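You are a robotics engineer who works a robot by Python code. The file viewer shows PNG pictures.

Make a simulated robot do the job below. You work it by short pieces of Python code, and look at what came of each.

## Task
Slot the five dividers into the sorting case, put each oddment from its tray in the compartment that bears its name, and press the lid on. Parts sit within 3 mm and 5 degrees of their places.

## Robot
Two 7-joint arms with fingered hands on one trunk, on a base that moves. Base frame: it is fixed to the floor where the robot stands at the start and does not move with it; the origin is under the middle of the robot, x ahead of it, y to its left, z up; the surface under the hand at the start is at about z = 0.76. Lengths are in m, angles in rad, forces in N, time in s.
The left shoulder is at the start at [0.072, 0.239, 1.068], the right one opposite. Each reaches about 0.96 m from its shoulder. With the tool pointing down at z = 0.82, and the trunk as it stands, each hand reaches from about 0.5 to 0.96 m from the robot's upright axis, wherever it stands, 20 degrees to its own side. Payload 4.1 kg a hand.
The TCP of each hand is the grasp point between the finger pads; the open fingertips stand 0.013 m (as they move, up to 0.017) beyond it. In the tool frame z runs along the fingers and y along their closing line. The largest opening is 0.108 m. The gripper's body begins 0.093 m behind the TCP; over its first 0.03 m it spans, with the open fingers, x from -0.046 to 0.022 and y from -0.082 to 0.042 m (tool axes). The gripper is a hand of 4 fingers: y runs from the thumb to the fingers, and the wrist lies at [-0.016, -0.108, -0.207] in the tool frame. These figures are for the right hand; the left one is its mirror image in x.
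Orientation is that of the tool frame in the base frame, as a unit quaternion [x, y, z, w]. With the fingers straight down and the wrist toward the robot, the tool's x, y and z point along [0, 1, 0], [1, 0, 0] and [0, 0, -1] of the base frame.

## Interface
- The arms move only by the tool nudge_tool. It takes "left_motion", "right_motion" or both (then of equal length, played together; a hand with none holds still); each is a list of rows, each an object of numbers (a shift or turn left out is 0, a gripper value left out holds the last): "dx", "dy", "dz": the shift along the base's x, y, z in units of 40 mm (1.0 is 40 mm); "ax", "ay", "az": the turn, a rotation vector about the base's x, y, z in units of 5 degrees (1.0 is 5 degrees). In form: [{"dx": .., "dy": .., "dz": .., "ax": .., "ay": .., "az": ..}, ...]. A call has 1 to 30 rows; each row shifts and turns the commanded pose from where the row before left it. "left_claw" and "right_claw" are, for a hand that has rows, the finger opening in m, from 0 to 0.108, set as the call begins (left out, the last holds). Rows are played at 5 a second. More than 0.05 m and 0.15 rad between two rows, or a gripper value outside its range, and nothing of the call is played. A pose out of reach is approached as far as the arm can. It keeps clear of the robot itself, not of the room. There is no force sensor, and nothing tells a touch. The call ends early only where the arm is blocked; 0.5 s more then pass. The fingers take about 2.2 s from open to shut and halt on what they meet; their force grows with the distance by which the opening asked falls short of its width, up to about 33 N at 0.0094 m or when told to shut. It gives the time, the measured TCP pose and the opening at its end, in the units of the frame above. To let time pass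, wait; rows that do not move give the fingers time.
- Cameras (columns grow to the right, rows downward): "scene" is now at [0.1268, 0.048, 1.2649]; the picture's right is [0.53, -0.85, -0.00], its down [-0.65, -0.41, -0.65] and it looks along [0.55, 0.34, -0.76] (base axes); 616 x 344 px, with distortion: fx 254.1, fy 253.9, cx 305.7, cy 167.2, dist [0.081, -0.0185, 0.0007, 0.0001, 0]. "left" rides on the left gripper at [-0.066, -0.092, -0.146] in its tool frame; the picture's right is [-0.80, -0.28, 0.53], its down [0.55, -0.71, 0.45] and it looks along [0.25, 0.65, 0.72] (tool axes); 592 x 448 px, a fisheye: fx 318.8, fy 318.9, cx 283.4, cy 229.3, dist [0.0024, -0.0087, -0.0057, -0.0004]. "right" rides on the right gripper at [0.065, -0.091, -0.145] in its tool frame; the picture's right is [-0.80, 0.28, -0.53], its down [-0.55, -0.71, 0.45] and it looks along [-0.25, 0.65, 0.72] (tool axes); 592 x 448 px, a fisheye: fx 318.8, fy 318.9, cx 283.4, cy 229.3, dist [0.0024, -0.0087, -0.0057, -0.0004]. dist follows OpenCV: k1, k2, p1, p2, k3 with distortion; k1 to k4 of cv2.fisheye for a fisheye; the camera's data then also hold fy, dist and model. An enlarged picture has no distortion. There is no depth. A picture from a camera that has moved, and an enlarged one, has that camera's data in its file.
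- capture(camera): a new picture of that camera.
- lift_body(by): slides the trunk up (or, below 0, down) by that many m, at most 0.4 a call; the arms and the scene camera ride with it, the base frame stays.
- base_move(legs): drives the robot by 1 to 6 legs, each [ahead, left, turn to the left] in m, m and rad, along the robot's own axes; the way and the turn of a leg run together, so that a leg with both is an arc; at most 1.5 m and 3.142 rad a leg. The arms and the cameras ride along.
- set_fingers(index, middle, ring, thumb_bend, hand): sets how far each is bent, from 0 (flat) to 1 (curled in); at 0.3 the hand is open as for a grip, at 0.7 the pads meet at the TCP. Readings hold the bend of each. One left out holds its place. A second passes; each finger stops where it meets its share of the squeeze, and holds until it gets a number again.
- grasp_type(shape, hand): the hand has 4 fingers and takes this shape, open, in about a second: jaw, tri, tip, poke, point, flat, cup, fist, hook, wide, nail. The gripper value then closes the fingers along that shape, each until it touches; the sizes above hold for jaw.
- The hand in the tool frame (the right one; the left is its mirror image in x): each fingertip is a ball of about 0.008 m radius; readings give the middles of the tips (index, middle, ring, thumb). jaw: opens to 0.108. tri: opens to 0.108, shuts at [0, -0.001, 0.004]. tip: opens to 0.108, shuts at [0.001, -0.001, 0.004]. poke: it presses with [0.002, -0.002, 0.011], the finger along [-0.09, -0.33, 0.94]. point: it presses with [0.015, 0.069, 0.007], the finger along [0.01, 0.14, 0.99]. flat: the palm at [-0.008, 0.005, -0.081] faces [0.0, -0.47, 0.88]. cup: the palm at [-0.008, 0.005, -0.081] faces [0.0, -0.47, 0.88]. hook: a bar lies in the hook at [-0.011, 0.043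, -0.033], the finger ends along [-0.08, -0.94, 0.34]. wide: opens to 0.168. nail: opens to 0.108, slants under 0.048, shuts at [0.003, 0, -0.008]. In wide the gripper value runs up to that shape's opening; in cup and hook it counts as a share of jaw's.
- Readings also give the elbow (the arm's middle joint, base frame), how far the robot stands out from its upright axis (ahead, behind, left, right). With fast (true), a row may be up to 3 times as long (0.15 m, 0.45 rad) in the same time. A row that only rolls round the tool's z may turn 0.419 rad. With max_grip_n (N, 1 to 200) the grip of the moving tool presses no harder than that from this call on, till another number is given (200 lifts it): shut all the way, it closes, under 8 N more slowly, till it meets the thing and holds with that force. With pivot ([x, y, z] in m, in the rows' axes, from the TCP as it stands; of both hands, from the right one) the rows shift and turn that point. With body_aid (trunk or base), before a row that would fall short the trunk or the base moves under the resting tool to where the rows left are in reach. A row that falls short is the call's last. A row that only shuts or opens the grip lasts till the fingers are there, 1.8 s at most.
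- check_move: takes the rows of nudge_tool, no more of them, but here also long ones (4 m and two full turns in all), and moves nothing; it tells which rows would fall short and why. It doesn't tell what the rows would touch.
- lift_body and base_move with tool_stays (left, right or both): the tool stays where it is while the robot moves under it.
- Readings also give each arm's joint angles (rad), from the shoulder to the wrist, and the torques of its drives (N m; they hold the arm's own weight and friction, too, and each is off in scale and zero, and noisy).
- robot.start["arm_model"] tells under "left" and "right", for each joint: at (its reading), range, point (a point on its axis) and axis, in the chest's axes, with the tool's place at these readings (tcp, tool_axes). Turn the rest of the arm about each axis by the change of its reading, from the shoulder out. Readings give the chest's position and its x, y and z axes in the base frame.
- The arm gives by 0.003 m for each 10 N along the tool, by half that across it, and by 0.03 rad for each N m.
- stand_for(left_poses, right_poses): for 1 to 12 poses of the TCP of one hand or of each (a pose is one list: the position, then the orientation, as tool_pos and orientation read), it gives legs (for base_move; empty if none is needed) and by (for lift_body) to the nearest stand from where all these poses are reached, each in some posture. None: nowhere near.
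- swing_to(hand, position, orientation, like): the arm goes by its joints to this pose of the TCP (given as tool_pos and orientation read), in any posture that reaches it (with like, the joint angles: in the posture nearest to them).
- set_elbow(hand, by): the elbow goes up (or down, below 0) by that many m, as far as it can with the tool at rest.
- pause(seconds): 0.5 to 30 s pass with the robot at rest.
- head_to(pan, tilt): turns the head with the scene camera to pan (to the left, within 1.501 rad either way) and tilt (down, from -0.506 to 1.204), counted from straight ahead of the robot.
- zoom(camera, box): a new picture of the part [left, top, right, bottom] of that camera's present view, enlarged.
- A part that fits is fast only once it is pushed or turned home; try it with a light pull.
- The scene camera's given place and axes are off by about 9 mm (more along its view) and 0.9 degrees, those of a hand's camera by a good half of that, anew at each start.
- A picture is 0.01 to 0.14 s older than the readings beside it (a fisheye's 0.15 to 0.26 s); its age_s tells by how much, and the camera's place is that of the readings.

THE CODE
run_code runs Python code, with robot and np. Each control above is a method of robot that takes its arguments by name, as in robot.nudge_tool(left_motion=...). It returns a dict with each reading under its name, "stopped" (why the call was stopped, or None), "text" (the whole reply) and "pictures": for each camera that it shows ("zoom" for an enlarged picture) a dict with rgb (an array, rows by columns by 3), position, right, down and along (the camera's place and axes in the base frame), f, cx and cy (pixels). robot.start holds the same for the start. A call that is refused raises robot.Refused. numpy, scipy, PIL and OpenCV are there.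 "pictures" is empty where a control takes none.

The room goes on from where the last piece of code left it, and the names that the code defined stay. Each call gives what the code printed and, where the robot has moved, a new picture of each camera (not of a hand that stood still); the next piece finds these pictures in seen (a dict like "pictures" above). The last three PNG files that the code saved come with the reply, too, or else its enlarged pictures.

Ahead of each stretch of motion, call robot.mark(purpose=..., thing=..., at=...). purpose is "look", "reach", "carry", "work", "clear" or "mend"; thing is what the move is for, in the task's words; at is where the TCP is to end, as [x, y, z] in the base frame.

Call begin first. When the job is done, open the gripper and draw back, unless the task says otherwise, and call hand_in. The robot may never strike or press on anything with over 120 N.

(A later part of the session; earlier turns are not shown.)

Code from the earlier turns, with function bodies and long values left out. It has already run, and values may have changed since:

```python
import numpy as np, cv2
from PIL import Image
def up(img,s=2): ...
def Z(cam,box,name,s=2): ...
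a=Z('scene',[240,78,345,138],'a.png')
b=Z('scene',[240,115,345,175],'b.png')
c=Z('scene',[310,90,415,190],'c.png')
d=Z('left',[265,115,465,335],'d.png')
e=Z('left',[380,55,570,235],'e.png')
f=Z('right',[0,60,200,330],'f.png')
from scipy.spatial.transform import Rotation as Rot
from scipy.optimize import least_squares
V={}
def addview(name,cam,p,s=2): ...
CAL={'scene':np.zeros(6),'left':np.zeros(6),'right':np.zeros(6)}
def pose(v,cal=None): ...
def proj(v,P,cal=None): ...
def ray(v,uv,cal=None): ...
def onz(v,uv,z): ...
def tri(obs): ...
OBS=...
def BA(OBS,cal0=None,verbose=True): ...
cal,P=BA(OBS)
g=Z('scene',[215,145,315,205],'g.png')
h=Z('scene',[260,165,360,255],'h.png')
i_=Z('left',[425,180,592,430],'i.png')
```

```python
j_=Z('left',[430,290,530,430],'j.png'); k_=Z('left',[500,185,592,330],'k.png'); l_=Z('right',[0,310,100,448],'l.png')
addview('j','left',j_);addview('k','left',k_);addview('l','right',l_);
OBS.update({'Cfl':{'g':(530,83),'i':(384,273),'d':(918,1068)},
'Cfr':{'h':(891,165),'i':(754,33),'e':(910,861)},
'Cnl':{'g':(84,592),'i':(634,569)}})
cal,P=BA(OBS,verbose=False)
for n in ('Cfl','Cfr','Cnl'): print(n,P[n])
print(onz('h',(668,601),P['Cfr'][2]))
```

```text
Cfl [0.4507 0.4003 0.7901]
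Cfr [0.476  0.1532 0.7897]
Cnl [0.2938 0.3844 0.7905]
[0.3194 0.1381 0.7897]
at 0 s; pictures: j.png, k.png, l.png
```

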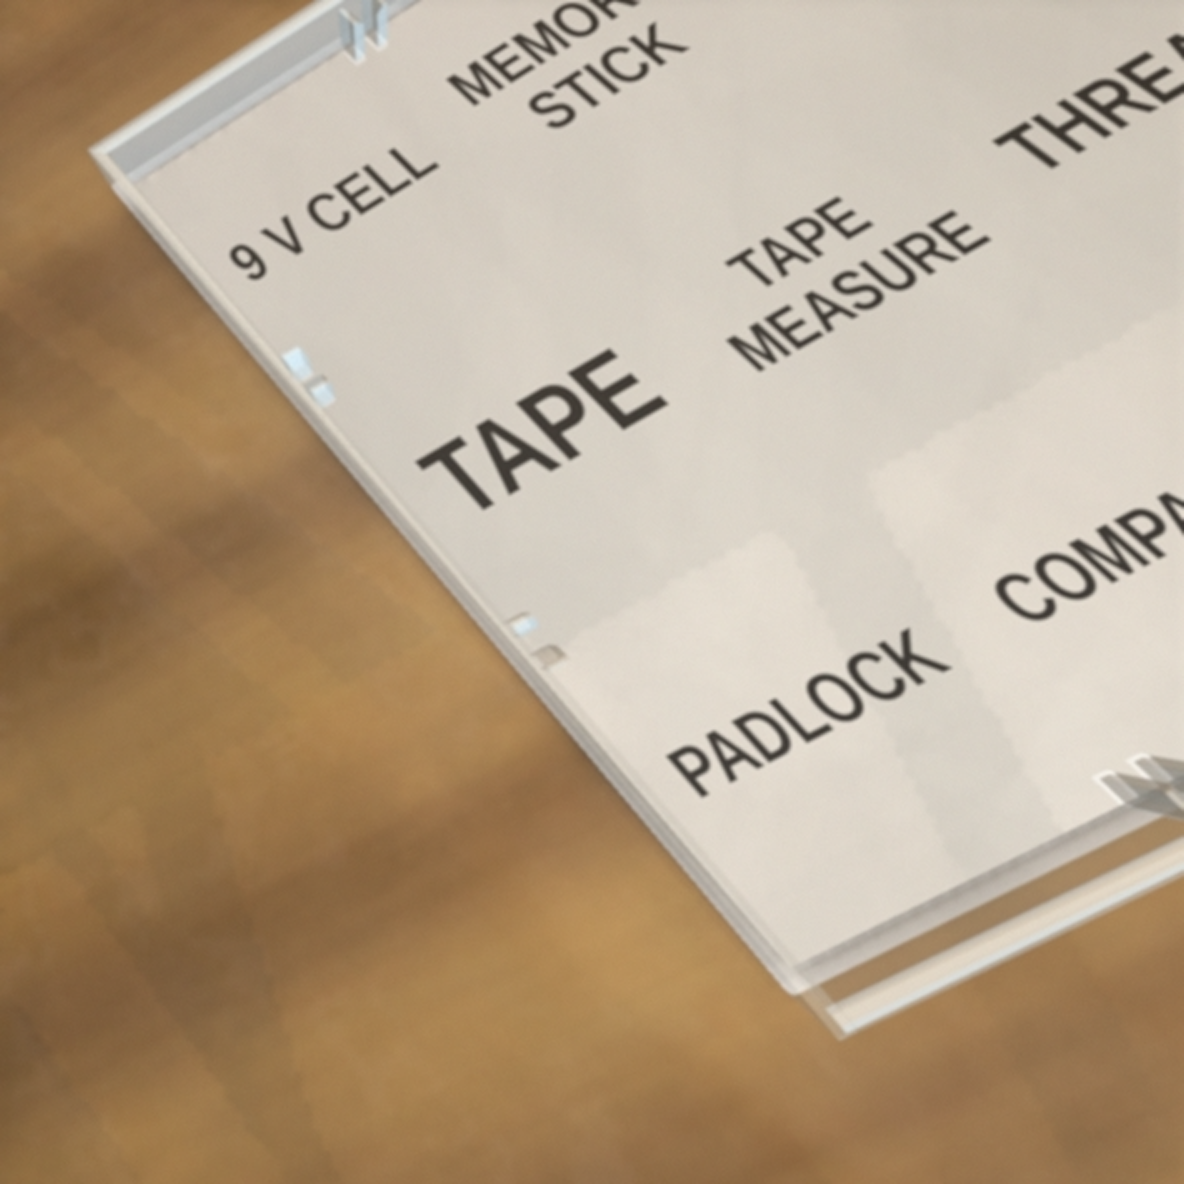

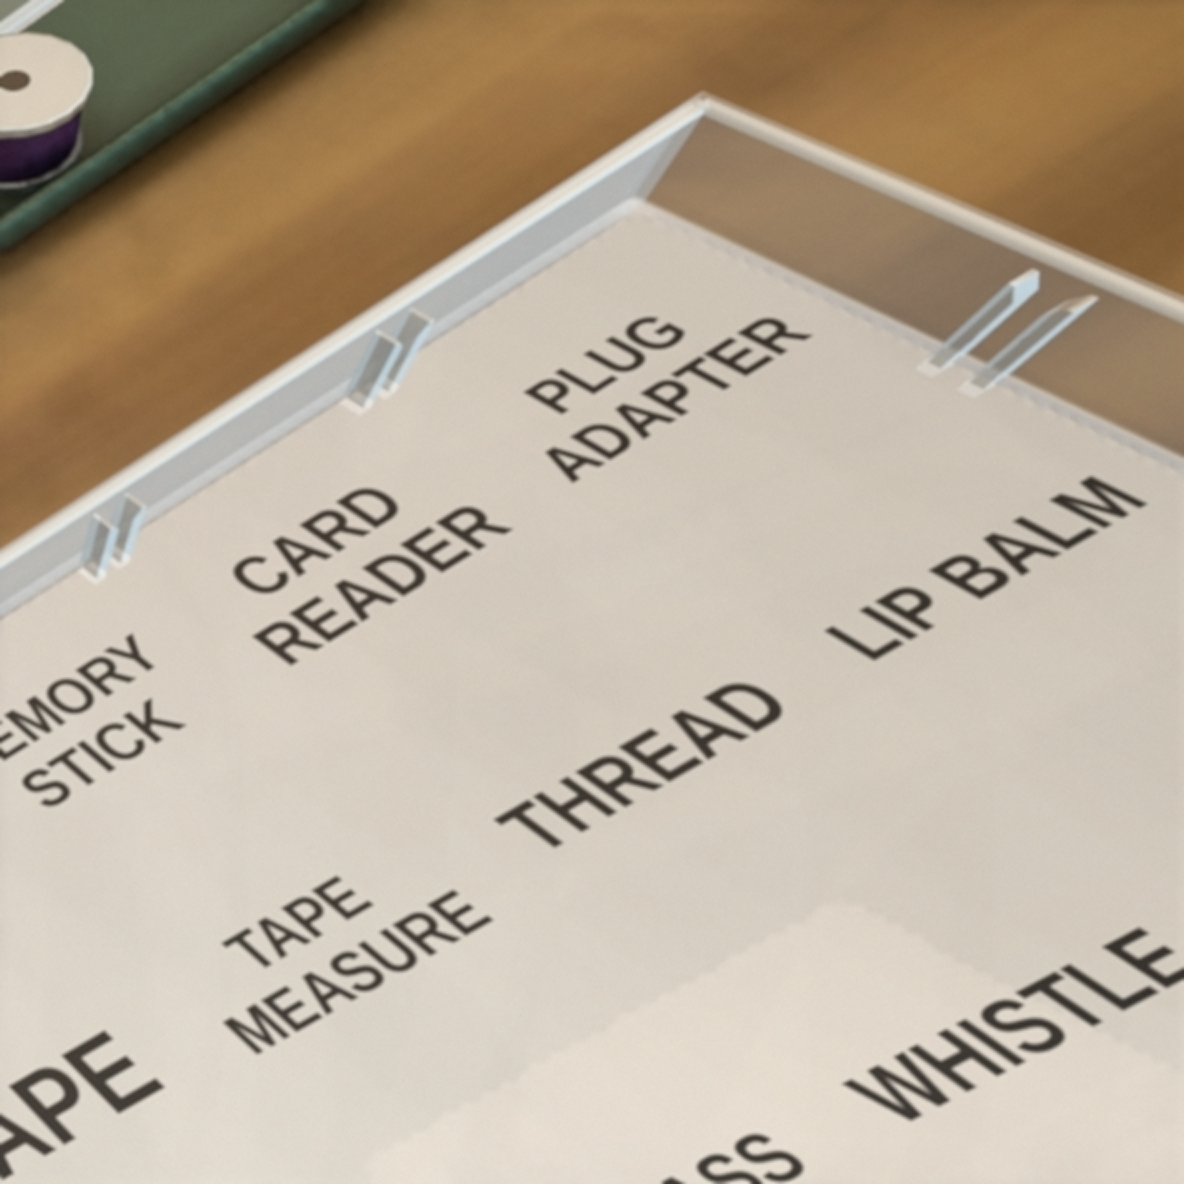

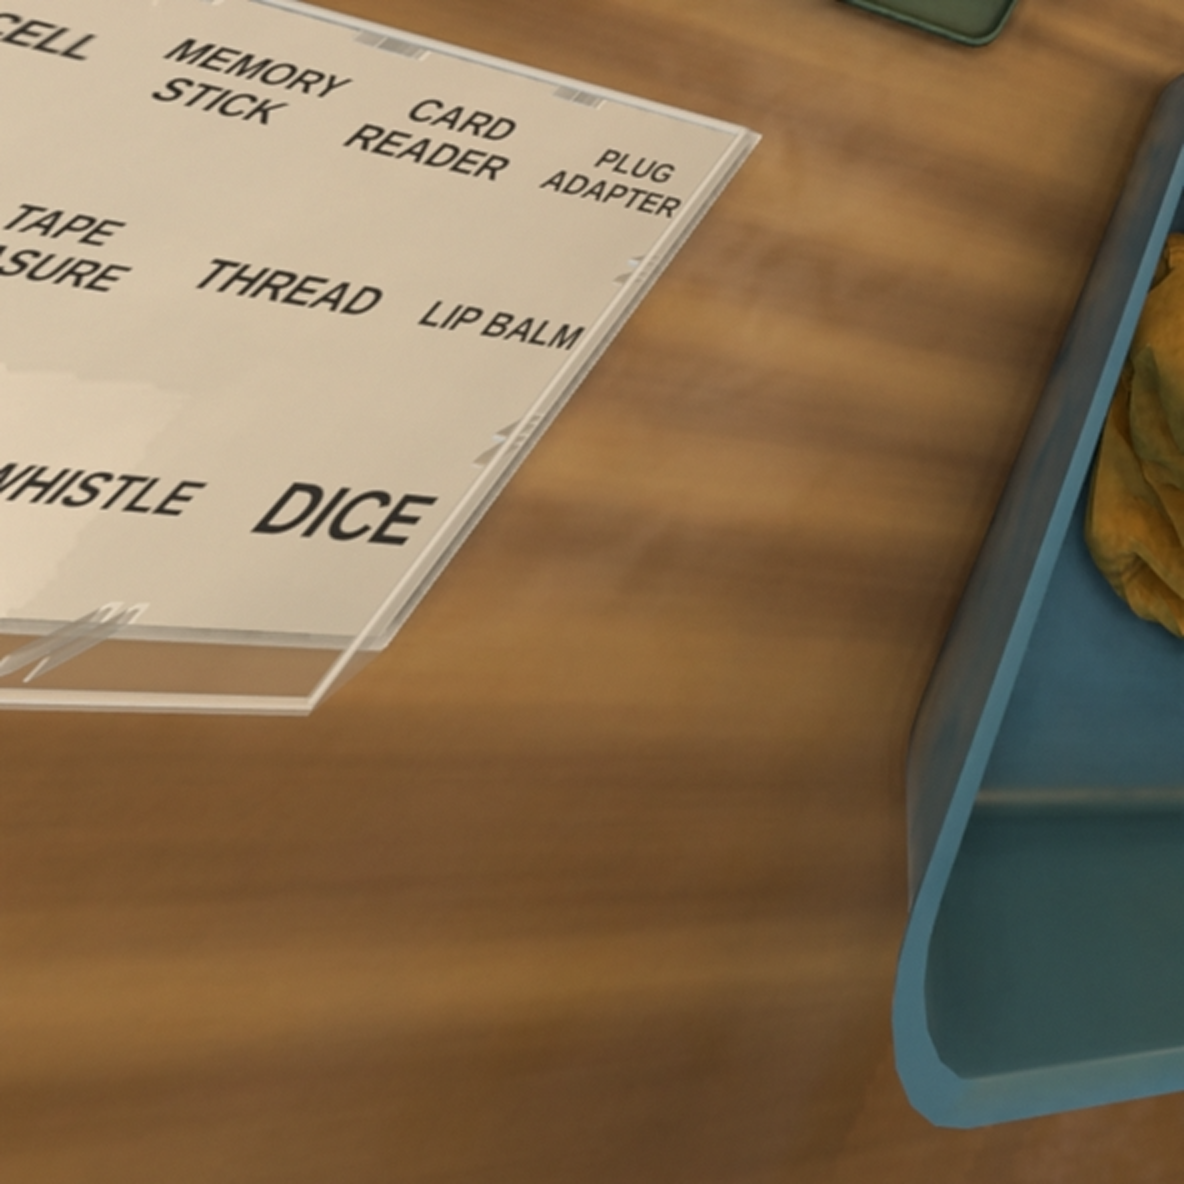

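```python
OBS.update({'Cfl':{'g':(530,83),'j':(90,150),'d':(918,1068)},
'Cfr':{'h':(891,165),'k':(703,92),'e':(910,861)},
'Cnl':{'g':(84,592),'j':(843,1039)},
'Cnr':{'h':(668,601),'l':(309,715)},
'tT':{'h':(436,282),'k':(497,823),'l':(207,262)}})
del OBS['tT']
cal,P=BA(OBS,verbose=False);CAL.update(cal)
for n in ('Cfl','Cfr','Cnl','Cnr'): print(n,P[n])
R0=np.array([[0,1,0],[1,0,0],[0,0,-1.]]).T
def RY(psi): return Rot.from_euler('z',psi,degrees=True).as_matrix()@R0
def Q(psi): return Rot.from_matrix(RY(psi)).as_quat()
poses=[[0.53,0.366,0.78,6],[0.36,0.266,0.78,6],[0.41,0.27,0.78,6],[0.70,0.114,0.78,-84],[0.757,0.333,0.78,-84],[0.636,0.508,0.78,-86],[0.39,0.21,0.78,-84],[0.38,0.33,0.78,-84],[0.34,0.17,0.79,-40],[0.79,0.48,0.76,-60],[0.34,0.17,0.79,6],[0.33,0.35,0.79,6]]
r=robot.stand_for(left_poses=[list(p[:3])+list(Q(p[3])) for p in poses]); print(r['text'] if r else r)
AM=robot.start['arm_model']['left']
def fk(q,AM=AM):
    R=np.eye(3);t=np.zeros(3);pts=[]
    for i in range(7):
        ax=np.array(AM['axis'][i]);p=np.array(AM['point'][i]);Ri=Rot.from_rotvec(ax/np.linalg.norm(ax)*(q[i]-AM['at'][i])).as_matrix()
        pts.append(R@p+t)
        t=t+R@(p-Ri@p);R=R@Ri
    return R@np.array(AM['tcp'])+t,R@np.array(AM['tool_axes']).T,np.array(pts)
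rng=np.array(AM['range'])
def ik(p,R,chest,q0=None,w=0.002):
    q0=np.array(AM['at']) if q0 is None else q0
    mid=rng.mean(1);half=(rng[:,1]-rng[:,0])/2
    def res(q):
        t,Rq,_=fk(q); return np.concatenate([(t+chest-p),0.2*Rot.from_matrix(Rq@R.T).as_rotvec(),w*((q-mid)/half)**3])
    s=least_squares(res,q0,bounds=(rng[:,0]+.01,rng[:,1]-.01)); return s.x,np.linalg.norm(s.fun[:6]),np.min(np.minimum(s.x-rng[:,0],rng[:,1]-s.x))
for dx,dz in ((0,0),(0,.15),(0,.25),(-.08,.1),(-.08,.2),(-.14,.1)):
    ch=np.array([0.003+dx,0.002,1.069+dz]); out=[]
    for p in poses:
        q,er,mg=ik(np.array(p[:3]),RY(p[3]),ch); out.append('%.2f%s'%(mg,'!' if er>.002 else ''))
    print(dx,dz,out)
```

```text
Cfl [0.4509 0.4006 0.7897]
Cfr [0.4763 0.1529 0.7893]
Cnl [0.2934 0.3843 0.7906]
Cnr [0.3193 0.1375 0.7894]
legs: [[0.15, 0.15, 0.0], [0.0, 0.0, -0.262]]
by: 0.2
0 0 ['0.16', '0.01!', '0.01!', '0.86', '0.56', '0.49', '0.01!', '0.11', '0.01!', '0.33!', '0.01!', '0.01!']
0 0.15 ['0.43', '0.06', '0.14', '0.93', '0.33!', '0.52', '0.19', '0.30', '0.04', '0.33!', '0.08', '0.06']
0 0.25 ['0.69', '0.36', '0.42', '0.77', '0.33!', '0.33!', '0.42', '0.51', '0.31', '0.33!', '0.35', '0.35']
-0.08 0.1 ['0.54', '0.06', '0.17', '0.59', '0.33!', '0.33!', '0.31', '0.42', '0.06', '0.33!', '0.11', '0.04']
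-0.08 0.2 ['0.76', '0.32', '0.42', '0.33!', '0.33!', '0.33!', '0.50', '0.60', '0.29', '0.33!', '0.32', '0.29']
-0.14 0.1 ['0.73', '0.19', '0.31', '0.33!', '0.33!', '0.33!', '0.50', '0.60', '0.18', '0.33!', '0.14', '0.15']
at 0 s; pictures: scene
```

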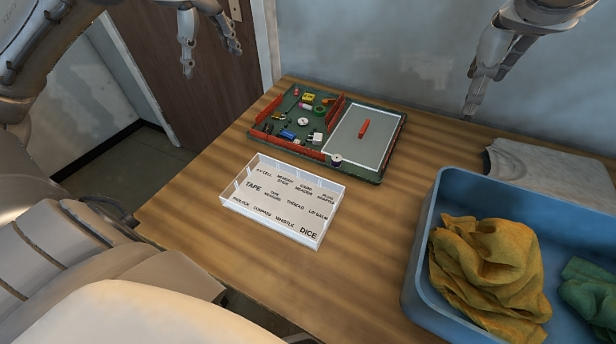

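```python
def ortho(v,z,xr,yr,res=0.0004,grid=0.02):
    if isinstance(v,str): v=V[v]
    xs=np.arange(xr[1],xr[0],-res); ys=np.arange(yr[1],yr[0],-res)
    X,Y=np.meshgrid(xs,ys,indexing='ij'); Pp=np.stack([X.ravel(),Y.ravel(),np.full(X.size,z)],1)
    u=(proj(v,Pp)+0.5)/v['s']-0.5
    im=cv2.remap(v['rgb'],u[:,0].reshape(X.shape).astype(np.float32),u[:,1].reshape(X.shape).astype(np.float32),cv2.INTER_CUBIC)
    if grid:
        for x in np.arange(np.ceil(xr[0]/grid)*grid,xr[1],grid):
            r=int(round((xr[1]-x)/res)); cv2.putText(im,'%.2f'%x,(0,r+4),0,0.4,(255,255,0),1)
            for y in np.arange(np.ceil(yr[0]/grid)*grid,yr[1],grid):
                cc=int(round((yr[1]-y)/res)); cv2.drawMarker(im,(cc,r),(255,255,0),cv2.MARKER_CROSS,5,1)
        for y in np.arange(np.ceil(yr[0]/grid)*grid,yr[1],grid):
            cc=int(round((yr[1]-y)/res)); cv2.putText(im,'%.2f'%y,(cc-14,12),0,0.4,(255,255,0),1)
    return im
Image.fromarray(ortho('d',0.766,(0.50,0.85),(0.2,0.54),res=0.0003)).save('o1.png')
print('table corner',onz('i',(565,1178),0.75),onz('i',(1184,1012),0.75),onz('f',(295,58),0.75),onz('f',(1184,590),0.75))
addview('s0','scene',robot.start['pictures']['scene'],s=1)
print('basket',onz('s0',(440,168),0.90),onz('s0',(413,283),0.90),onz('s0',(401,305),0.75), onz('e',(1068,470),0.75))
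print(tri({'s0':(440,168),'l':(1184,80)}))
```

```text
table corner [0.1419 0.5398 0.75  ] [0.1649 0.3282 0.75  ] [0.8673 0.6121 0.75  ] [0.926  0.0994 0.75  ]
basket [ 0.5323 -0.0044  0.9   ] [ 0.2991 -0.026   0.9   ] [ 0.3185 -0.0435  0.75  ] [ 0.5826 -0.0181  0.75  ]
[0.5513 0.0005 0.8795]
at 0 s; pictures: o1.png
```

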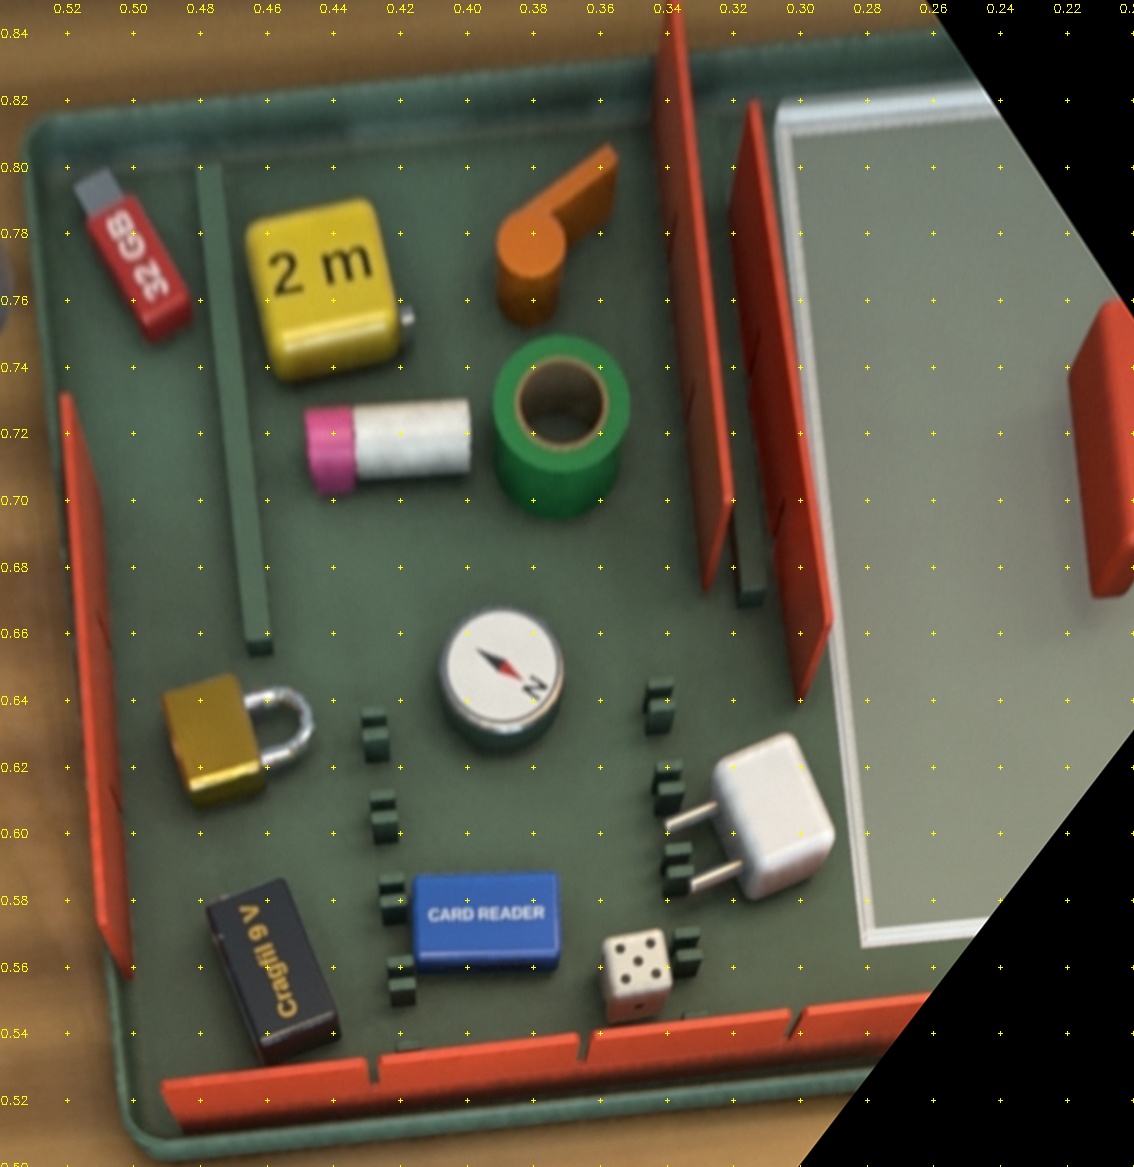

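```python
def RT(psi,tilt=0,tdir=6):
    # tilt>0: wrist leans toward the robot (against direction tdir)
    ax=np.array([np.sin(np.radians(tdir)),-np.cos(np.radians(tdir)),0])
    return Rot.from_rotvec(ax*np.radians(tilt)).as_matrix()@RY(psi)
print(RT(-84,15)[:,2])
T={'L1':([0.53,0.35,0.783],RT(6)),'Lnear':([0.362,0.25,0.783],RT(6)),'L2':([0.685,0.113,0.783],RT(-84)),
'S3':([0.668,0.299,0.783],RT(-82)),'S3p':([0.34,0.204,0.783],RT(-84)),
'S2':([0.757,0.333,0.783],RT(-84)),'S2t':([0.757,0.333,0.783],RT(-84,15)),'S2tp':([0.385,0.27,0.783],RT(-84,15)),
'S1':([0.636,0.508,0.783],RT(-86)),'S1t':([0.636,0.508,0.783],RT(-86,10)),'S1tp':([0.38,0.33,0.783],RT(-84,10)),
'mem':([0.78,0.50,0.762],RT(-62)),'memt':([0.78,0.50,0.762],RT(-62,25,28)),'whi':([0.778,0.375,0.766],RT(38)),'tm':([0.77,0.443,0.766],RT(10)),
'lid':([0.709,0.208,0.775],RT(-84)),'dice':([0.343,0.174,0.78],RT(6)),'pad':([0.325,0.354,0.79],RT(6)),'cmp':([0.331,0.294,0.79],RT(6))}
for dx,dy,dz in ((0,0,.12),(0,0,.16),(0,0,.2),(0,.12,.16),(0,.12,.2)):
    ch=np.array([0.003+dx,0.002+dy,1.069+dz]); out=[]
    for n,(p,R) in T.items():
        q,er,mg=ik(np.array(p),R,ch); out.append('%s %.2f%s'%(n,mg,'!%.0f'%(er*1000) if er>.001 else ''))
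    print(dx,dy,dz,' | '.join(out))
```

```text
[ 0.2574  0.0271 -0.9659]
0 0 0.12 L1 0.34 | Lnear 0.01!1 | L2 0.94 | S3 0.83 | S3p 0.01 | S2 0.33!4 | S2t 0.86 | S2tp 0.43 | S1 0.52 | S1t 0.67 | S1tp 0.16 | mem 0.33!38 | memt 0.82 | whi 0.83 | tm 1.18 | lid 0.84 | dice 0.03 | pad 0.01 | cmp 0.01!13
0 0 0.16 L1 0.43 | Lnear 0.09 | L2 0.96 | S3 0.84 | S3p 0.13 | S2 0.33!13 | S2t 0.86 | S2tp 0.51 | S1 0.51 | S1t 0.68 | S1tp 0.23 | mem 0.33!47 | memt 0.61 | whi 0.87 | tm 1.08 | lid 0.84 | dice 0.13 | pad 0.09 | cmp 0.03
0 0 0.2 L1 0.53 | Lnear 0.20 | L2 0.92 | S3 0.84 | S3p 0.20 | S2 0.33!22 | S2t 0.72 | S2tp 0.59 | S1 0.33!4 | S1t 0.68 | S1tp 0.31 | mem 0.33!57 | memt 0.33!7 | whi 0.91 | tm 0.94 | lid 0.85 | dice 0.23 | pad 0.20 | cmp 0.15
0 0.12 0.16 L1 0.39 | Lnear 0.20 | L2 0.79 | S3 0.95 | S3p 0.15 | S2 0.56 | S2t 1.01 | S2tp 0.20 | S1 0.73 | S1t 0.87 | S1tp 0.23 | mem 0.33!15 | memt 1.08 | whi 0.74 | tm 1.09 | lid 0.88 | dice 0.31 | pad 0.03 | cmp 0.09
0 0.12 0.2 L1 0.50 | Lnear 0.30 | L2 0.73 | S3 0.96 | S3p 0.22 | S2 0.33!7 | S2t 0.93 | S2tp 0.28 | S1 0.74 | S1t 0.88 | S1tp 0.29 | mem 0.33!26 | memt 0.94 | whi 0.80 | tm 1.01 | lid 0.80 | dice 0.40 | pad 0.14 | cmp 0.19
at 0 s; pictures: none, as the robot has not moved
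```

```python
robot.mark(purpose='reach',thing='long divider at the near edge of the tray',at=[0.531,0.347,0.784])
r=robot.lift_body(by=0.18,tool_stays='left')
r=robot.grasp_type(shape='tri',hand='left'); print(r['text'])
LAST=r
```

```text
t: 4.2
left_tool_pos: [0.4472, 0.4672, 1.0248]
left_orientation: [0.707, 0.707, -0.001, 0.0]
left_grip_width: 0.1054
left_shape: tri
left_bend: [0.3, 0.3, 0.92, 0.31]
left_fingertips: [[-0.0099, 0.0614, 0.0043], [0.0103, 0.0624, 0.0044], [0.0272, -0.0093, -0.0544], [0.0062, -0.0605, 0.0022]]
left_joint angles: [-0.169, 1.066, 0.34, 2.442, 0.976, -1.497, 0.564]
left_joint torques: [8.79, 17.62, 9.34, 3.36, -1.38, 0.99, -0.01]
left_elbow: [0.0497, 0.5757, 1.0695]
right_tool_pos: [0.562, 0.0153, 1.2289]
right_orientation: [0.707, 0.707, -0.001, 0.0]
right_grip_width: 0.1077
right_shape: jaw
right_bend: [0.3, 0.3, 0.3, 0.3]
right_fingertips: [[0.0084, 0.0606, 0.0039], [-0.0102, 0.0621, 0.004], [-0.0277, 0.0618, -0.0001], [-0.0071, -0.0604, 0.0025]]
right_joint angles: [1.805, 0.737, -1.124, 1.756, -1.836, 1.653, -1.765]
right_joint torques: [19.73, 7.06, 11.67, -3.68, -0.02, -0.43, 0.35]
right_elbow: [0.4368, -0.3326, 1.4023]
trunk travel left (down, up): [-0.755, 0.185]
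robot x, y, heading: [-0.0035, 0.001, -0.002]
stands out: [0.644, 0.289, 0.666, 0.394]
chest position: [0.004, 0.0022, 1.2471]
chest axes: [[1.0, 0.0, -0.0031], [0.0, 1.0, -0.0017], [0.0031, 0.0017, 1.0]]
head pan, tilt: [0.562, 0.864]
at 4 s; pictures: scene, right
```

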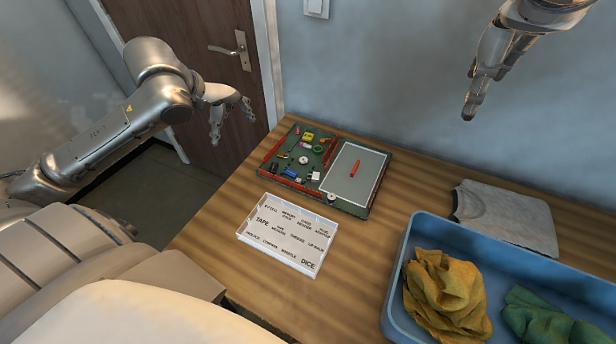

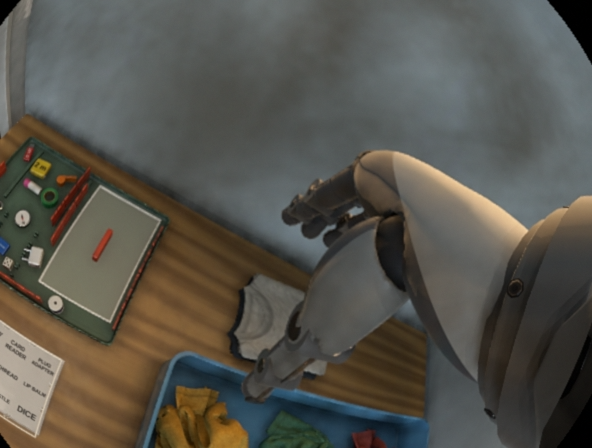

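```python
from scipy.spatial.transform import Slerp
from scipy.interpolate import PchipInterpolator
print(LAST['left_orientation'],LAST['left_tool_pos'])
def tp(r=None):
    r=r or LAST
    return np.array(r['left_tool_pos'],float),Rot.from_quat(r['left_orientation']).as_matrix()
CMD=list(tp())
def mkrows(wps,v=0.036,w=0.125,blend=0.03,start=None,nmin=2):
    """wps: list of (pos,R); one flowing path with rounded corners and eased ends"""
    p0,Ra=start or CMD
    Ps=[np.array(p0)]+[np.array(p,float) for p,_ in wps]; Rs=[Ra]
    for _,R in wps: Rs.append(Rs[-1] if R is None else R)
    rv=[Rot.from_matrix(R@Ra.T).as_rotvec() for R in Rs]
    X=np.hstack([np.array(Ps)/v,np.array(rv)/w])
    seg=np.maximum(np.linalg.norm(np.diff(X[:,:3],axis=0),axis=1),np.linalg.norm(np.diff(X[:,3:],axis=0),axis=1))+1e-6
    s=np.concatenate([[0],np.cumsum(seg)]); ss=np.linspace(0,s[-1],600)
    Y=np.stack([np.interp(ss,s,X[:,k]) for k in range(6)],1)
    if len(wps)>1 and blend>0:
        hw=min(int(blend/v/(ss[1]-ss[0])),250); Y2=Y.copy()
        for i in range(600):
            k=min(hw,i,599-i); Y2[i]=Y[i-k:i+k+1].mean(0)
        Y=Y2
    n=max(nmin,int(np.ceil(s[-1]))+(2 if s[-1]>2 else 1 if s[-1]>1 else 0))
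    wt=np.ones(n)
    if n>=4: wt[0]=wt[-1]=0.35; wt[1]*=0.8; wt[-2]*=0.8
    elif n==3: wt[0]=wt[-1]=0.7
    tt=np.concatenate([[0],np.cumsum(wt)])/wt.sum()*s[-1]
    Yk=np.stack([np.interp(tt,ss,Y[:,k]) for k in range(6)],1)
    pk=Yk[:,:3]*v; Rk=Rot.from_rotvec(Yk[:,3:]*w); rows=[]
    for i in range(n):
        dp=(pk[i+1]-pk[i])/0.04; dr=np.degrees((Rk[i+1]*Rk[i].inv()).as_rotvec())/5
        rows.append(dict(dx=float(dp[0]),dy=float(dp[1]),dz=float(dp[2]),ax=float(dr[0]),ay=float(dr[1]),az=float(dr[2])))
    return rows,(Ps[-1],Rs[-1])
def show(r=None):
    r=r or LAST; p,R=tp(r)
    print('t',r['t'],'stopped',r['stopped'],'pos',p,'err mm',np.round((p-CMD[0])*1000,1),'rot err deg',np.round(np.degrees(Rot.from_matrix(R@CMD[1].T).as_rotvec()),2),'grip',r['left_grip_width'],'chest z',r['chest position'][2])
    print(' tips',r['left_fingertips'],'q',r['left_joint angles'],'tau',r['left_joint torques'])
def go(wps,claw=None,hold=0,quiet=False,grip_n=None,**kw):
    global LAST,CMD
    rows,end=mkrows(wps,**kw) if wps else ([],tuple(CMD))
    rows+= [dict(dx=0.)]*hold
    args=dict(left_motion=rows)
    if claw is not None: args['left_claw']=claw
    if grip_n is not None: args['max_grip_n']=grip_n
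    r=robot.nudge_tool(**args); LAST=r; CMD=list(end)
    if r['stopped']: print('STOPPED',r['text'])
    if not quiet: show()
    return r
def chk(wps,**kw):
    rows,_=mkrows(wps,**kw); print(len(rows),robot.check_move(left_motion=rows)['text'])
# pictures from the raised trunk (no motion)
m_=robot.zoom(camera='scene',box=[255,118,358,178])['pictures']['zoom']; addview('m','scene',m_)
n_=robot.zoom(camera='scene',box=[232,188,342,282])['pictures']['zoom']; addview('n','scene',n_)
uL1=np.array([np.cos(np.radians(6.6)),np.sin(np.radians(6.6)),0]); vL1=np.array([-uL1[1],uL1[0],0])
cL1=(P['L1tl']+P['L1tr'])/2; print(cL1)
g1=cL1-0.030*vL1
chk([(np.r_[g1[:2],0.84],RT(6.6))])
robot.mark(purpose='reach',thing='long divider at the near edge of the tray',at=[float(g1[0]),float(g1[1]),0.784])
r=go([(np.r_[g1[:2],0.84],RT(6.6))],claw=0.03)
print(r['pictures'].keys())
```

```text
[0.707, 0.707, -0.001, 0.0] [0.4472, 0.4672, 1.0248]
[0.5299 0.3664 0.7862]
9 every row is in reach
left fingertips at the last pose, as now bent (base frame): [[0.594, 0.333, 0.838], [0.593, 0.353, 0.838], [0.52, 0.361, 0.895], [0.471, 0.336, 0.839]]
t 7.2 stopped None pos [0.5335 0.3356 0.8415] err mm [ 0.1 -1.   1.5] rot err deg [0.   0.   0.05] grip 0.0289 chest z 1.2478
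 tips [[-0.0086, 0.0235, 0.0048], [0.0104, 0.0228, 0.0046], [0.0273, -0.0076, -0.0603], [0.0014, -0.0236, 0.0029]] q [0.068, 0.698, -0.365, 2.168, 0.253, -1.395, 0.768] tau [13.91, 10.59, 7.56, 6.87, -1.56, 0.82, 0.05]
dict_keys([])
at 7 s; pictures: scene, left, 021_zoom.png, 022_zoom.png
```

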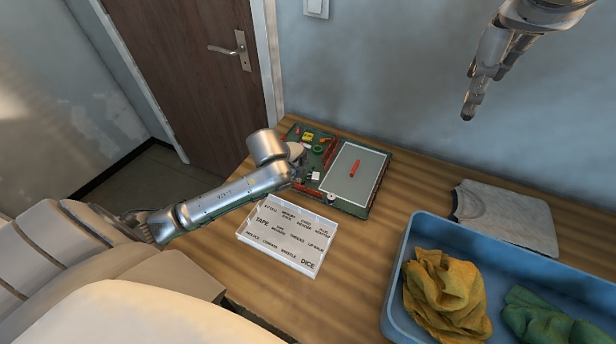

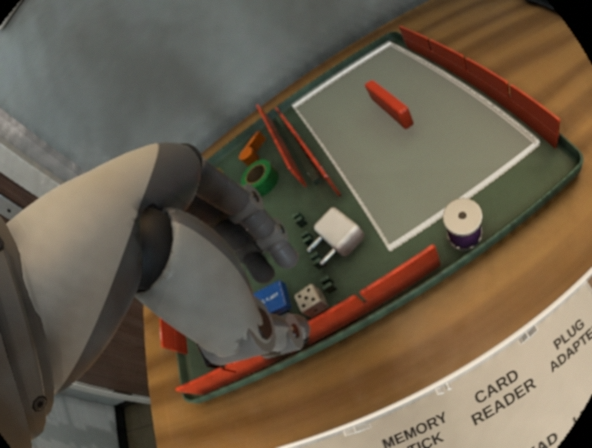

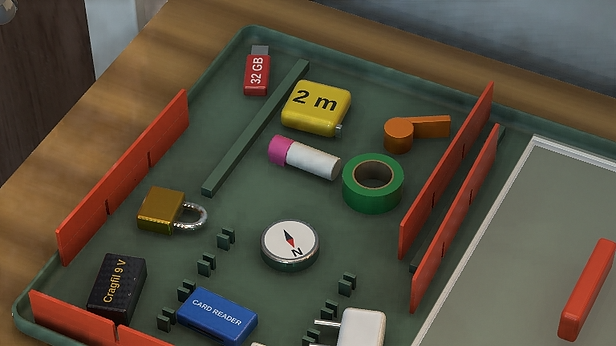

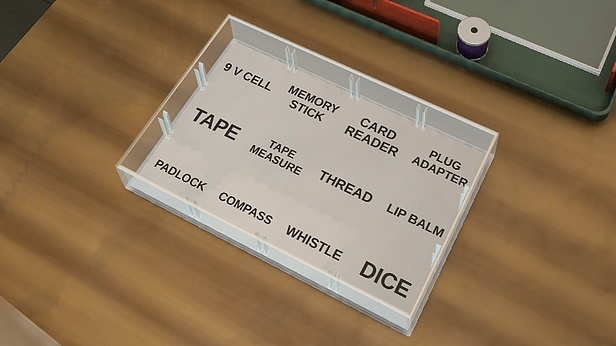

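```python
def cap(cam,name):
    p=robot.capture(camera=cam)['pictures'][cam]; v=addview(name,cam,p,s=1); return v
def zat(cam,base,Pt,half,name,s=2,save=None):
    u=proj(base,Pt)[0]; H,W=V[base]['rgb'].shape[:2]
    hx=half; hy=half*(0.56 if cam=='scene' else 1)
    x0=int(np.clip(round(u[0]-hx),0,W-2*hx)); y0=int(np.clip(round(u[1]-hy),0,H-int(2*hy)))
    p=robot.zoom(camera=cam,box=[x0,y0,x0+2*hx,y0+int(2*hy)])['pictures']['zoom']; v=addview(name,cam,p,s=s)
    if save: Image.fromarray(up(p['rgb'],s)).save(save)
    return v
def ZZ(cam,box,name,s=2):
    p=Z(cam,box,name+'.png',s); return addview(name,cam,p,s)
cap('left','l1')
ZZ('left',[160,240,370,420],'p1'); ZZ('left',[300,170,500,330],'p2'); ZZ('left',[240,15,580,260],'p3');
```

```text
at 7 s; pictures: p1.png, p2.png, p3.png
```

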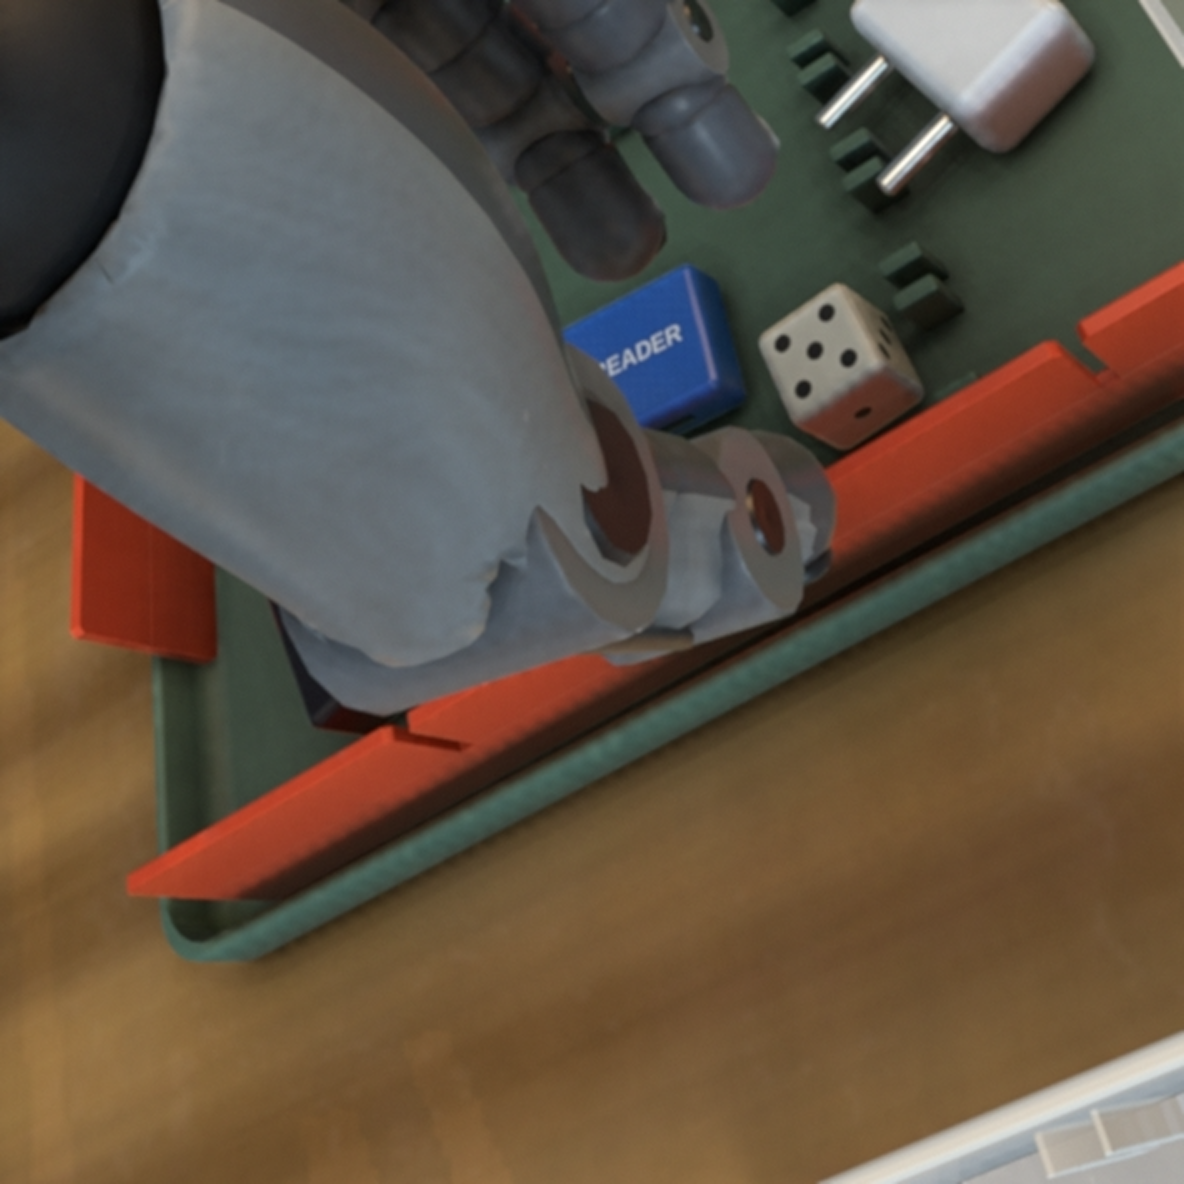

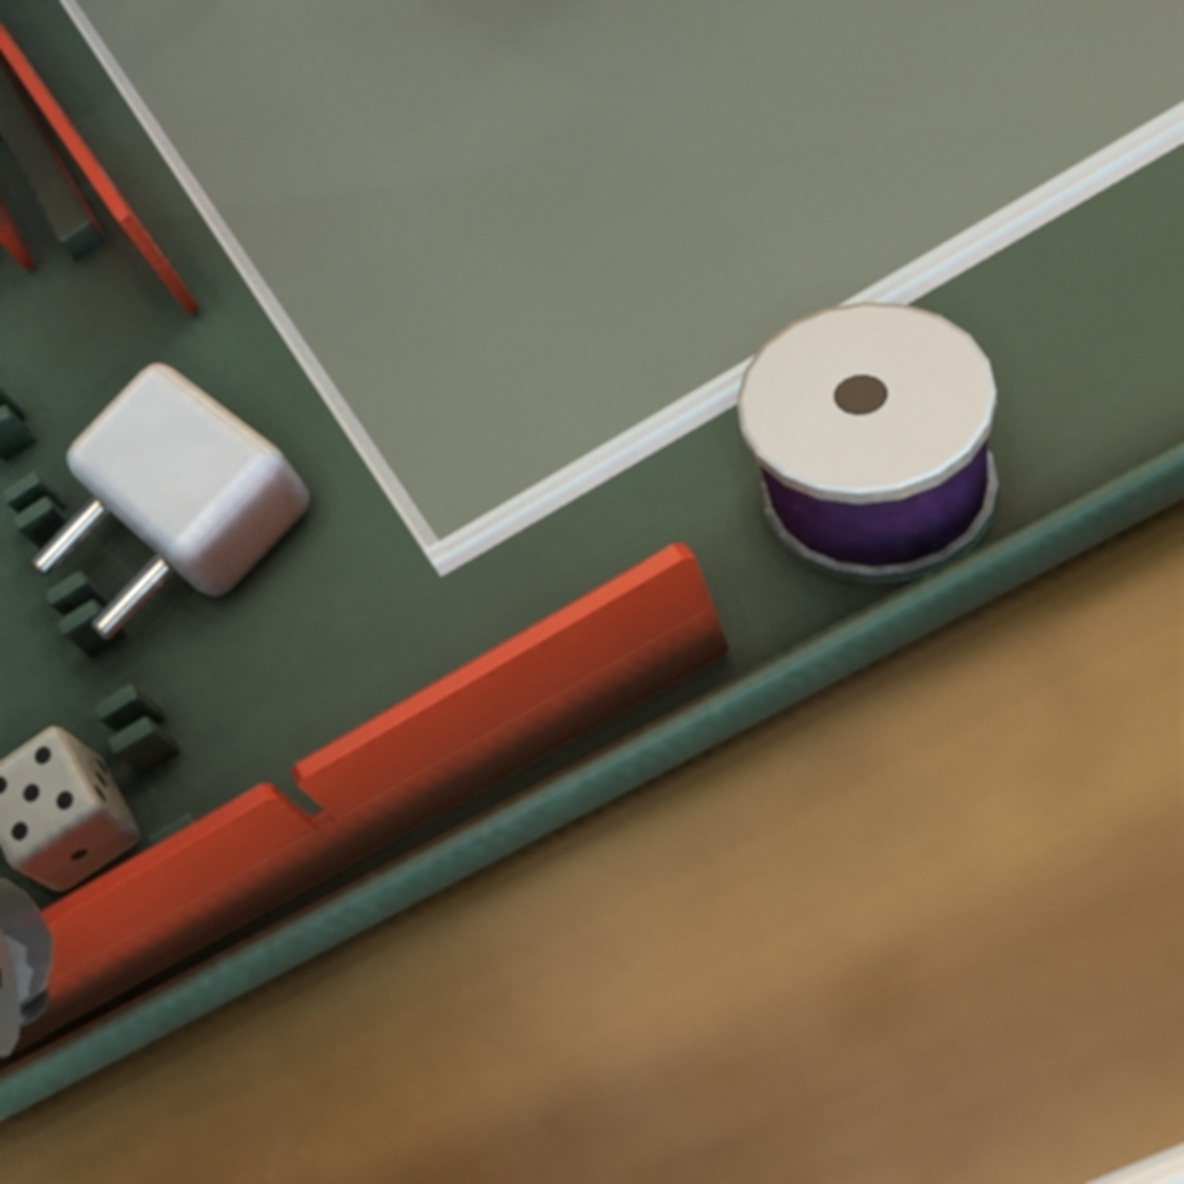

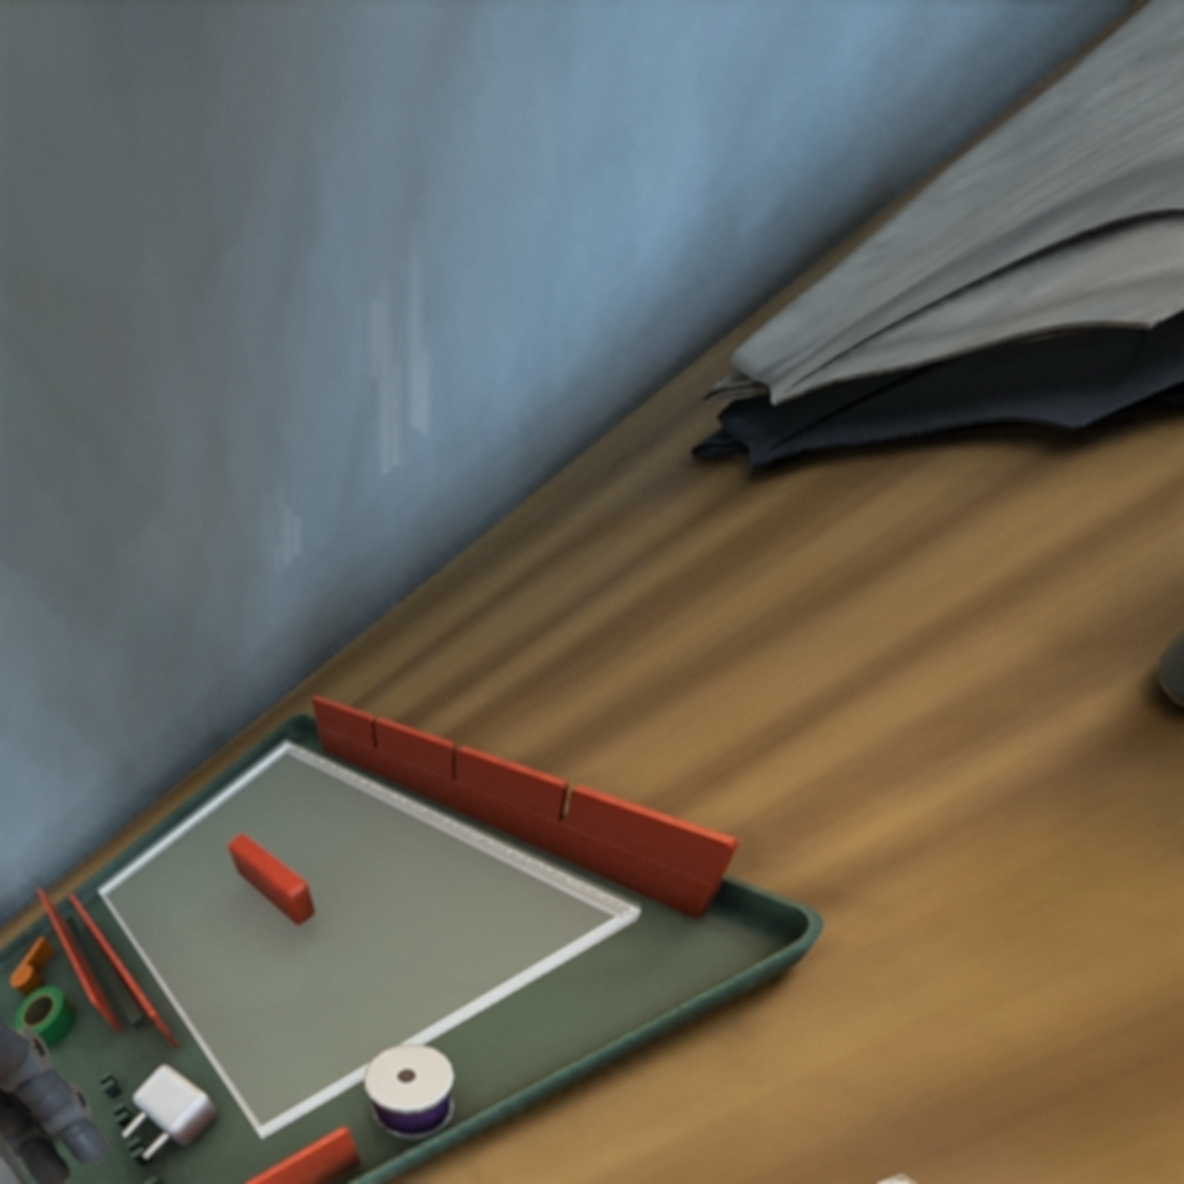

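```python
def addobs(view,d,k=1):
    for n,uv in d.items(): OBS.setdefault(n,{})[view]=((uv[0]+.5)*k-.5,(uv[1]+.5)*k-.5)
addobs('p1',{'L1tl':(129,886),'dice':(815,350),'S1tn':(76,633),'S1bn':(214,660)})
addobs('p2',{'L1tr':(685,548),'spool':(861,395),'dice':(32,792),'S3tn':(122,219),'S3bn':(192,312),'S2bn':(29,266)})
addobs('p3',{'L2tf':(316,697),'L2tn':(736,841),'L2bn':(701,916),'S2tf':(40,889),'S3tf':(73,896),'tape':(38,1010),'lidfl':(99,891),'lidfr':(287,742),'lidnr':(641,910)})
addobs('m',{'S1tf':(183,89),'S1tn':(58,231),'S1bn':(65,266),'S2tf':(492,81),'S2tn':(401,225),'S2bn':(401,259),'S3tf':(498,123),'S3tn':(413,281),'S3bn':(412,313),'compass':(290,240),'tape':(374,173),'L1tl':(31,290)},2)
addobs('n',{'Cfl':(229,14),'Cfr':(499,132),'Cnl':(116,167),'spool':(474,30)},2)
NUI={}
def key(v): return (v['cam'],)+tuple(np.round(v['position'],4))
def pose(v,cal=None):
    C=cal or CAL; c=C[v['cam']]; nu=(cal if cal is not None else NUI).get(key(v))
    R=v['R']@Rot.from_rotvec(c[3:]).as_matrix(); t=v['t']+v['R']@c[:3]
    if nu is not None: R=Rot.from_rotvec(nu[3:]).as_matrix()@R; t=t+nu[:3]
    return R,t
FIX=[]  # (view, known 3D point, pixel, sigma px)
def BA(OBS,verbose=True):
    global P
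    names=[n for n in OBS if len({key(V[v]) for v in OBS[n]})>1]; P0=np.array([tri(OBS[n]) for n in names]); cams=list(CAL)
    keys=sorted({key(V[v]) for n in names for v in OBS[n]})
    sig={'scene':np.array([.005,.005,.010,.009,.009,.009]),'left':np.array([.003,.003,.005,.005,.005,.005]),'right':np.array([.003,.003,.005,.005,.005,.005])}
    sn=np.array([.0005]*3+[.001]*3); allk=cams+keys; nk=6*len(allk)
    byv={}
    for i,n in enumerate(names):
        for v,uv in OBS[n].items(): byv.setdefault(v,[]).append((i,uv))
    byv={v:(np.array([a for a,_ in L]),np.array([b for _,b in L],float)) for v,L in byv.items()}
    def res(x):
        cal={c:x[6*i:6*i+6] for i,c in enumerate(allk)}; Pp=x[nk:].reshape(-1,3); r=[]
        for v,(ii,uv) in byv.items(): r.append(((proj(v,Pp[ii],cal)-uv)/2.0).ravel())
        for v,p,uv,sg in FIX: r.append((proj(v,p,cal)[0]-uv)/sg)
        for c in cams: r.append(cal[c]/sig[c])
        for k in keys: r.append(cal[k]/sn)
        return np.concatenate(r)
    x0=np.concatenate([CAL[c] for c in cams]+[NUI.get(k,np.zeros(6)) for k in keys]+[P0.ravel()])
    s=least_squares(res,x0,x_scale=0.001,loss='soft_l1')
    cal={c:s.x[6*i:6*i+6] for i,c in enumerate(allk)}; P=dict(zip(names,s.x[nk:].reshape(-1,3)))
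    for c in cams: CAL[c]=cal[c]
    for k in keys: NUI[k]=cal[k]
    sd=np.sqrt(np.diag(np.linalg.inv(s.jac.T@s.jac)))
    if verbose:
        for n in names: print(n,P[n],'maxres %.1f'%max(np.abs(proj(v,P[n])[0]-uv).max() for v,uv in OBS[n].items()))
        for i,c in enumerate(allk): print(c,cal[c]*1000,'+-',np.round(sd[6*i:6*i+6]*1000,1))
BA(OBS)
def tipsW(r=None):
    r=r or LAST; p,R=tp(r); return p+np.array(r['left_fingertips'])@R.T
def drawtips(view,im=None,r=None):
    v=V[view]; im=up(v['rgb'],v['s']).copy() if im is None else im
    R,t=pose(v)
    for q in tipsW(r):
        dd=(q-t)/np.linalg.norm(q-t); e1=np.cross(dd,[0,0,1.]);e1/=np.linalg.norm(e1);e2=np.cross(dd,e1)
        th=np.linspace(0,2*np.pi,40); u=proj(v,q+0.008*(np.outer(np.cos(th),e1)+np.outer(np.sin(th),e2)))
        cv2.polylines(im,[np.round(u*16).astype(np.int32)],True,(0,255,0),1,cv2.LINE_AA,4)
    return im
ZZ('left',[225,225,325,365],'p4')
Image.fromarray(drawtips('p4')).save('p4.png')
```

```text
L1tl [0.5152 0.4828 0.792 ] maxres 2.4
L1tr [0.5434 0.2454 0.7912] maxres 1.7
L1br [0.5424 0.2449 0.7604] maxres 2.5
L2tf [0.8123 0.1269 0.7923] maxres 2.6
L2tn [0.5775 0.1018 0.7922] maxres 1.6
L2bn [0.5785 0.1012 0.7579] maxres 2.4
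S1tf [0.7084 0.5097 0.7929] maxres 1.8
S1bf [0.7101 0.5101 0.7584] maxres 1.0
S1tn [0.5613 0.4997 0.7921] maxres 3.4
S1bn [0.5624 0.5006 0.758 ] maxres 2.2
S2tf [0.828  0.3388 0.7916] maxres 0.9
S2tn [0.6791 0.3228 0.793 ] maxres 2.4
S2bn [0.6819 0.3238 0.7584] maxres 1.6
S3tf [0.7924 0.316  0.7921] maxres 2.1
S3tn [0.6456 0.2949 0.7912] maxres 3.2
S3bn [0.6476 0.2954 0.7582] maxres 1.4
lidfl [0.8244 0.302  0.763 ] maxres 0.9
lidfr [0.8413 0.1395 0.7629] maxres 1.0
lidnr [0.5888 0.113  0.7613] maxres 4.2
lidnl [0.572  0.276  0.7611] maxres 2.8
spool [0.5548 0.2176 0.7862] maxres 1.0
dice [0.5586 0.3471 0.7761] maxres 1.4
compass [0.6507 0.3873 0.769 ] maxres 3.0
tape [0.7225 0.3688 0.7762] maxres 1.8
Cfl [0.4514 0.3982 0.7946] maxres 1.6
Cfr [0.4763 0.1532 0.7948] maxres 0.7
Cnl [0.2958 0.3825 0.7946] maxres 0.8
Cnr [0.3211 0.1378 0.7944] maxres 1.1
scene [  9.6428  -5.524  -13.1133   4.9406  -9.4807  -5.0483] +- [3.7 3.3 5.2 3.6 3.8 3.3]
left [ 1.6174  1.1682  5.6814  5.9011  0.8591 -1.1333] +- [2.8 2.6 4.8 3.9 2.8 3.2]
right [-1.123  -0.9902 -5.5228 -0.142   3.0202  1.7696] +- [2.8 2.5 5.1 3.5 4.5 3.8]
('left', np.float64(0.3554), np.float64(0.4011), np.float64(1.1734)) [ 0.0879 -0.1461  0.0392 -0.2995 -0.1101  0.145 ] +- [0.5 0.5 0.5 1.  0.9 0.9]
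('left', np.float64(0.4497), np.float64(0.2593), np.float64(0.9878)) [-0.1121  0.1265 -0.1031  0.1944  0.0173 -0.2122] +- [0.5 0.5 0.5 1.  0.9 0.9]
('right', np.float64(0.4715), np.float64(0.08), np.float64(1.1953)) [-0.0139  0.0471  0.0228 -0.0314 -0.069  -0.0977] +- [0.5 0.5 0.5 1.  1.  1. ]
('scene', np.float64(0.1268), np.float64(0.048), np.float64(1.2649)) [-0.0091 -0.0193 -0.0619 -0.0926  0.0259  0.2962] +- [0.5 0.5 0.5 0.9 0.8 0.9]
('scene', np.float64(0.1271), np.float64(0.0482), np.float64(1.444)) [ 0.046  -0.0101  0.1026  0.1446 -0.0572 -0.194 ] +- [0.5 0.5 0.5 0.9 0.8 0.9]
at 7 s; pictures: p4.png
```

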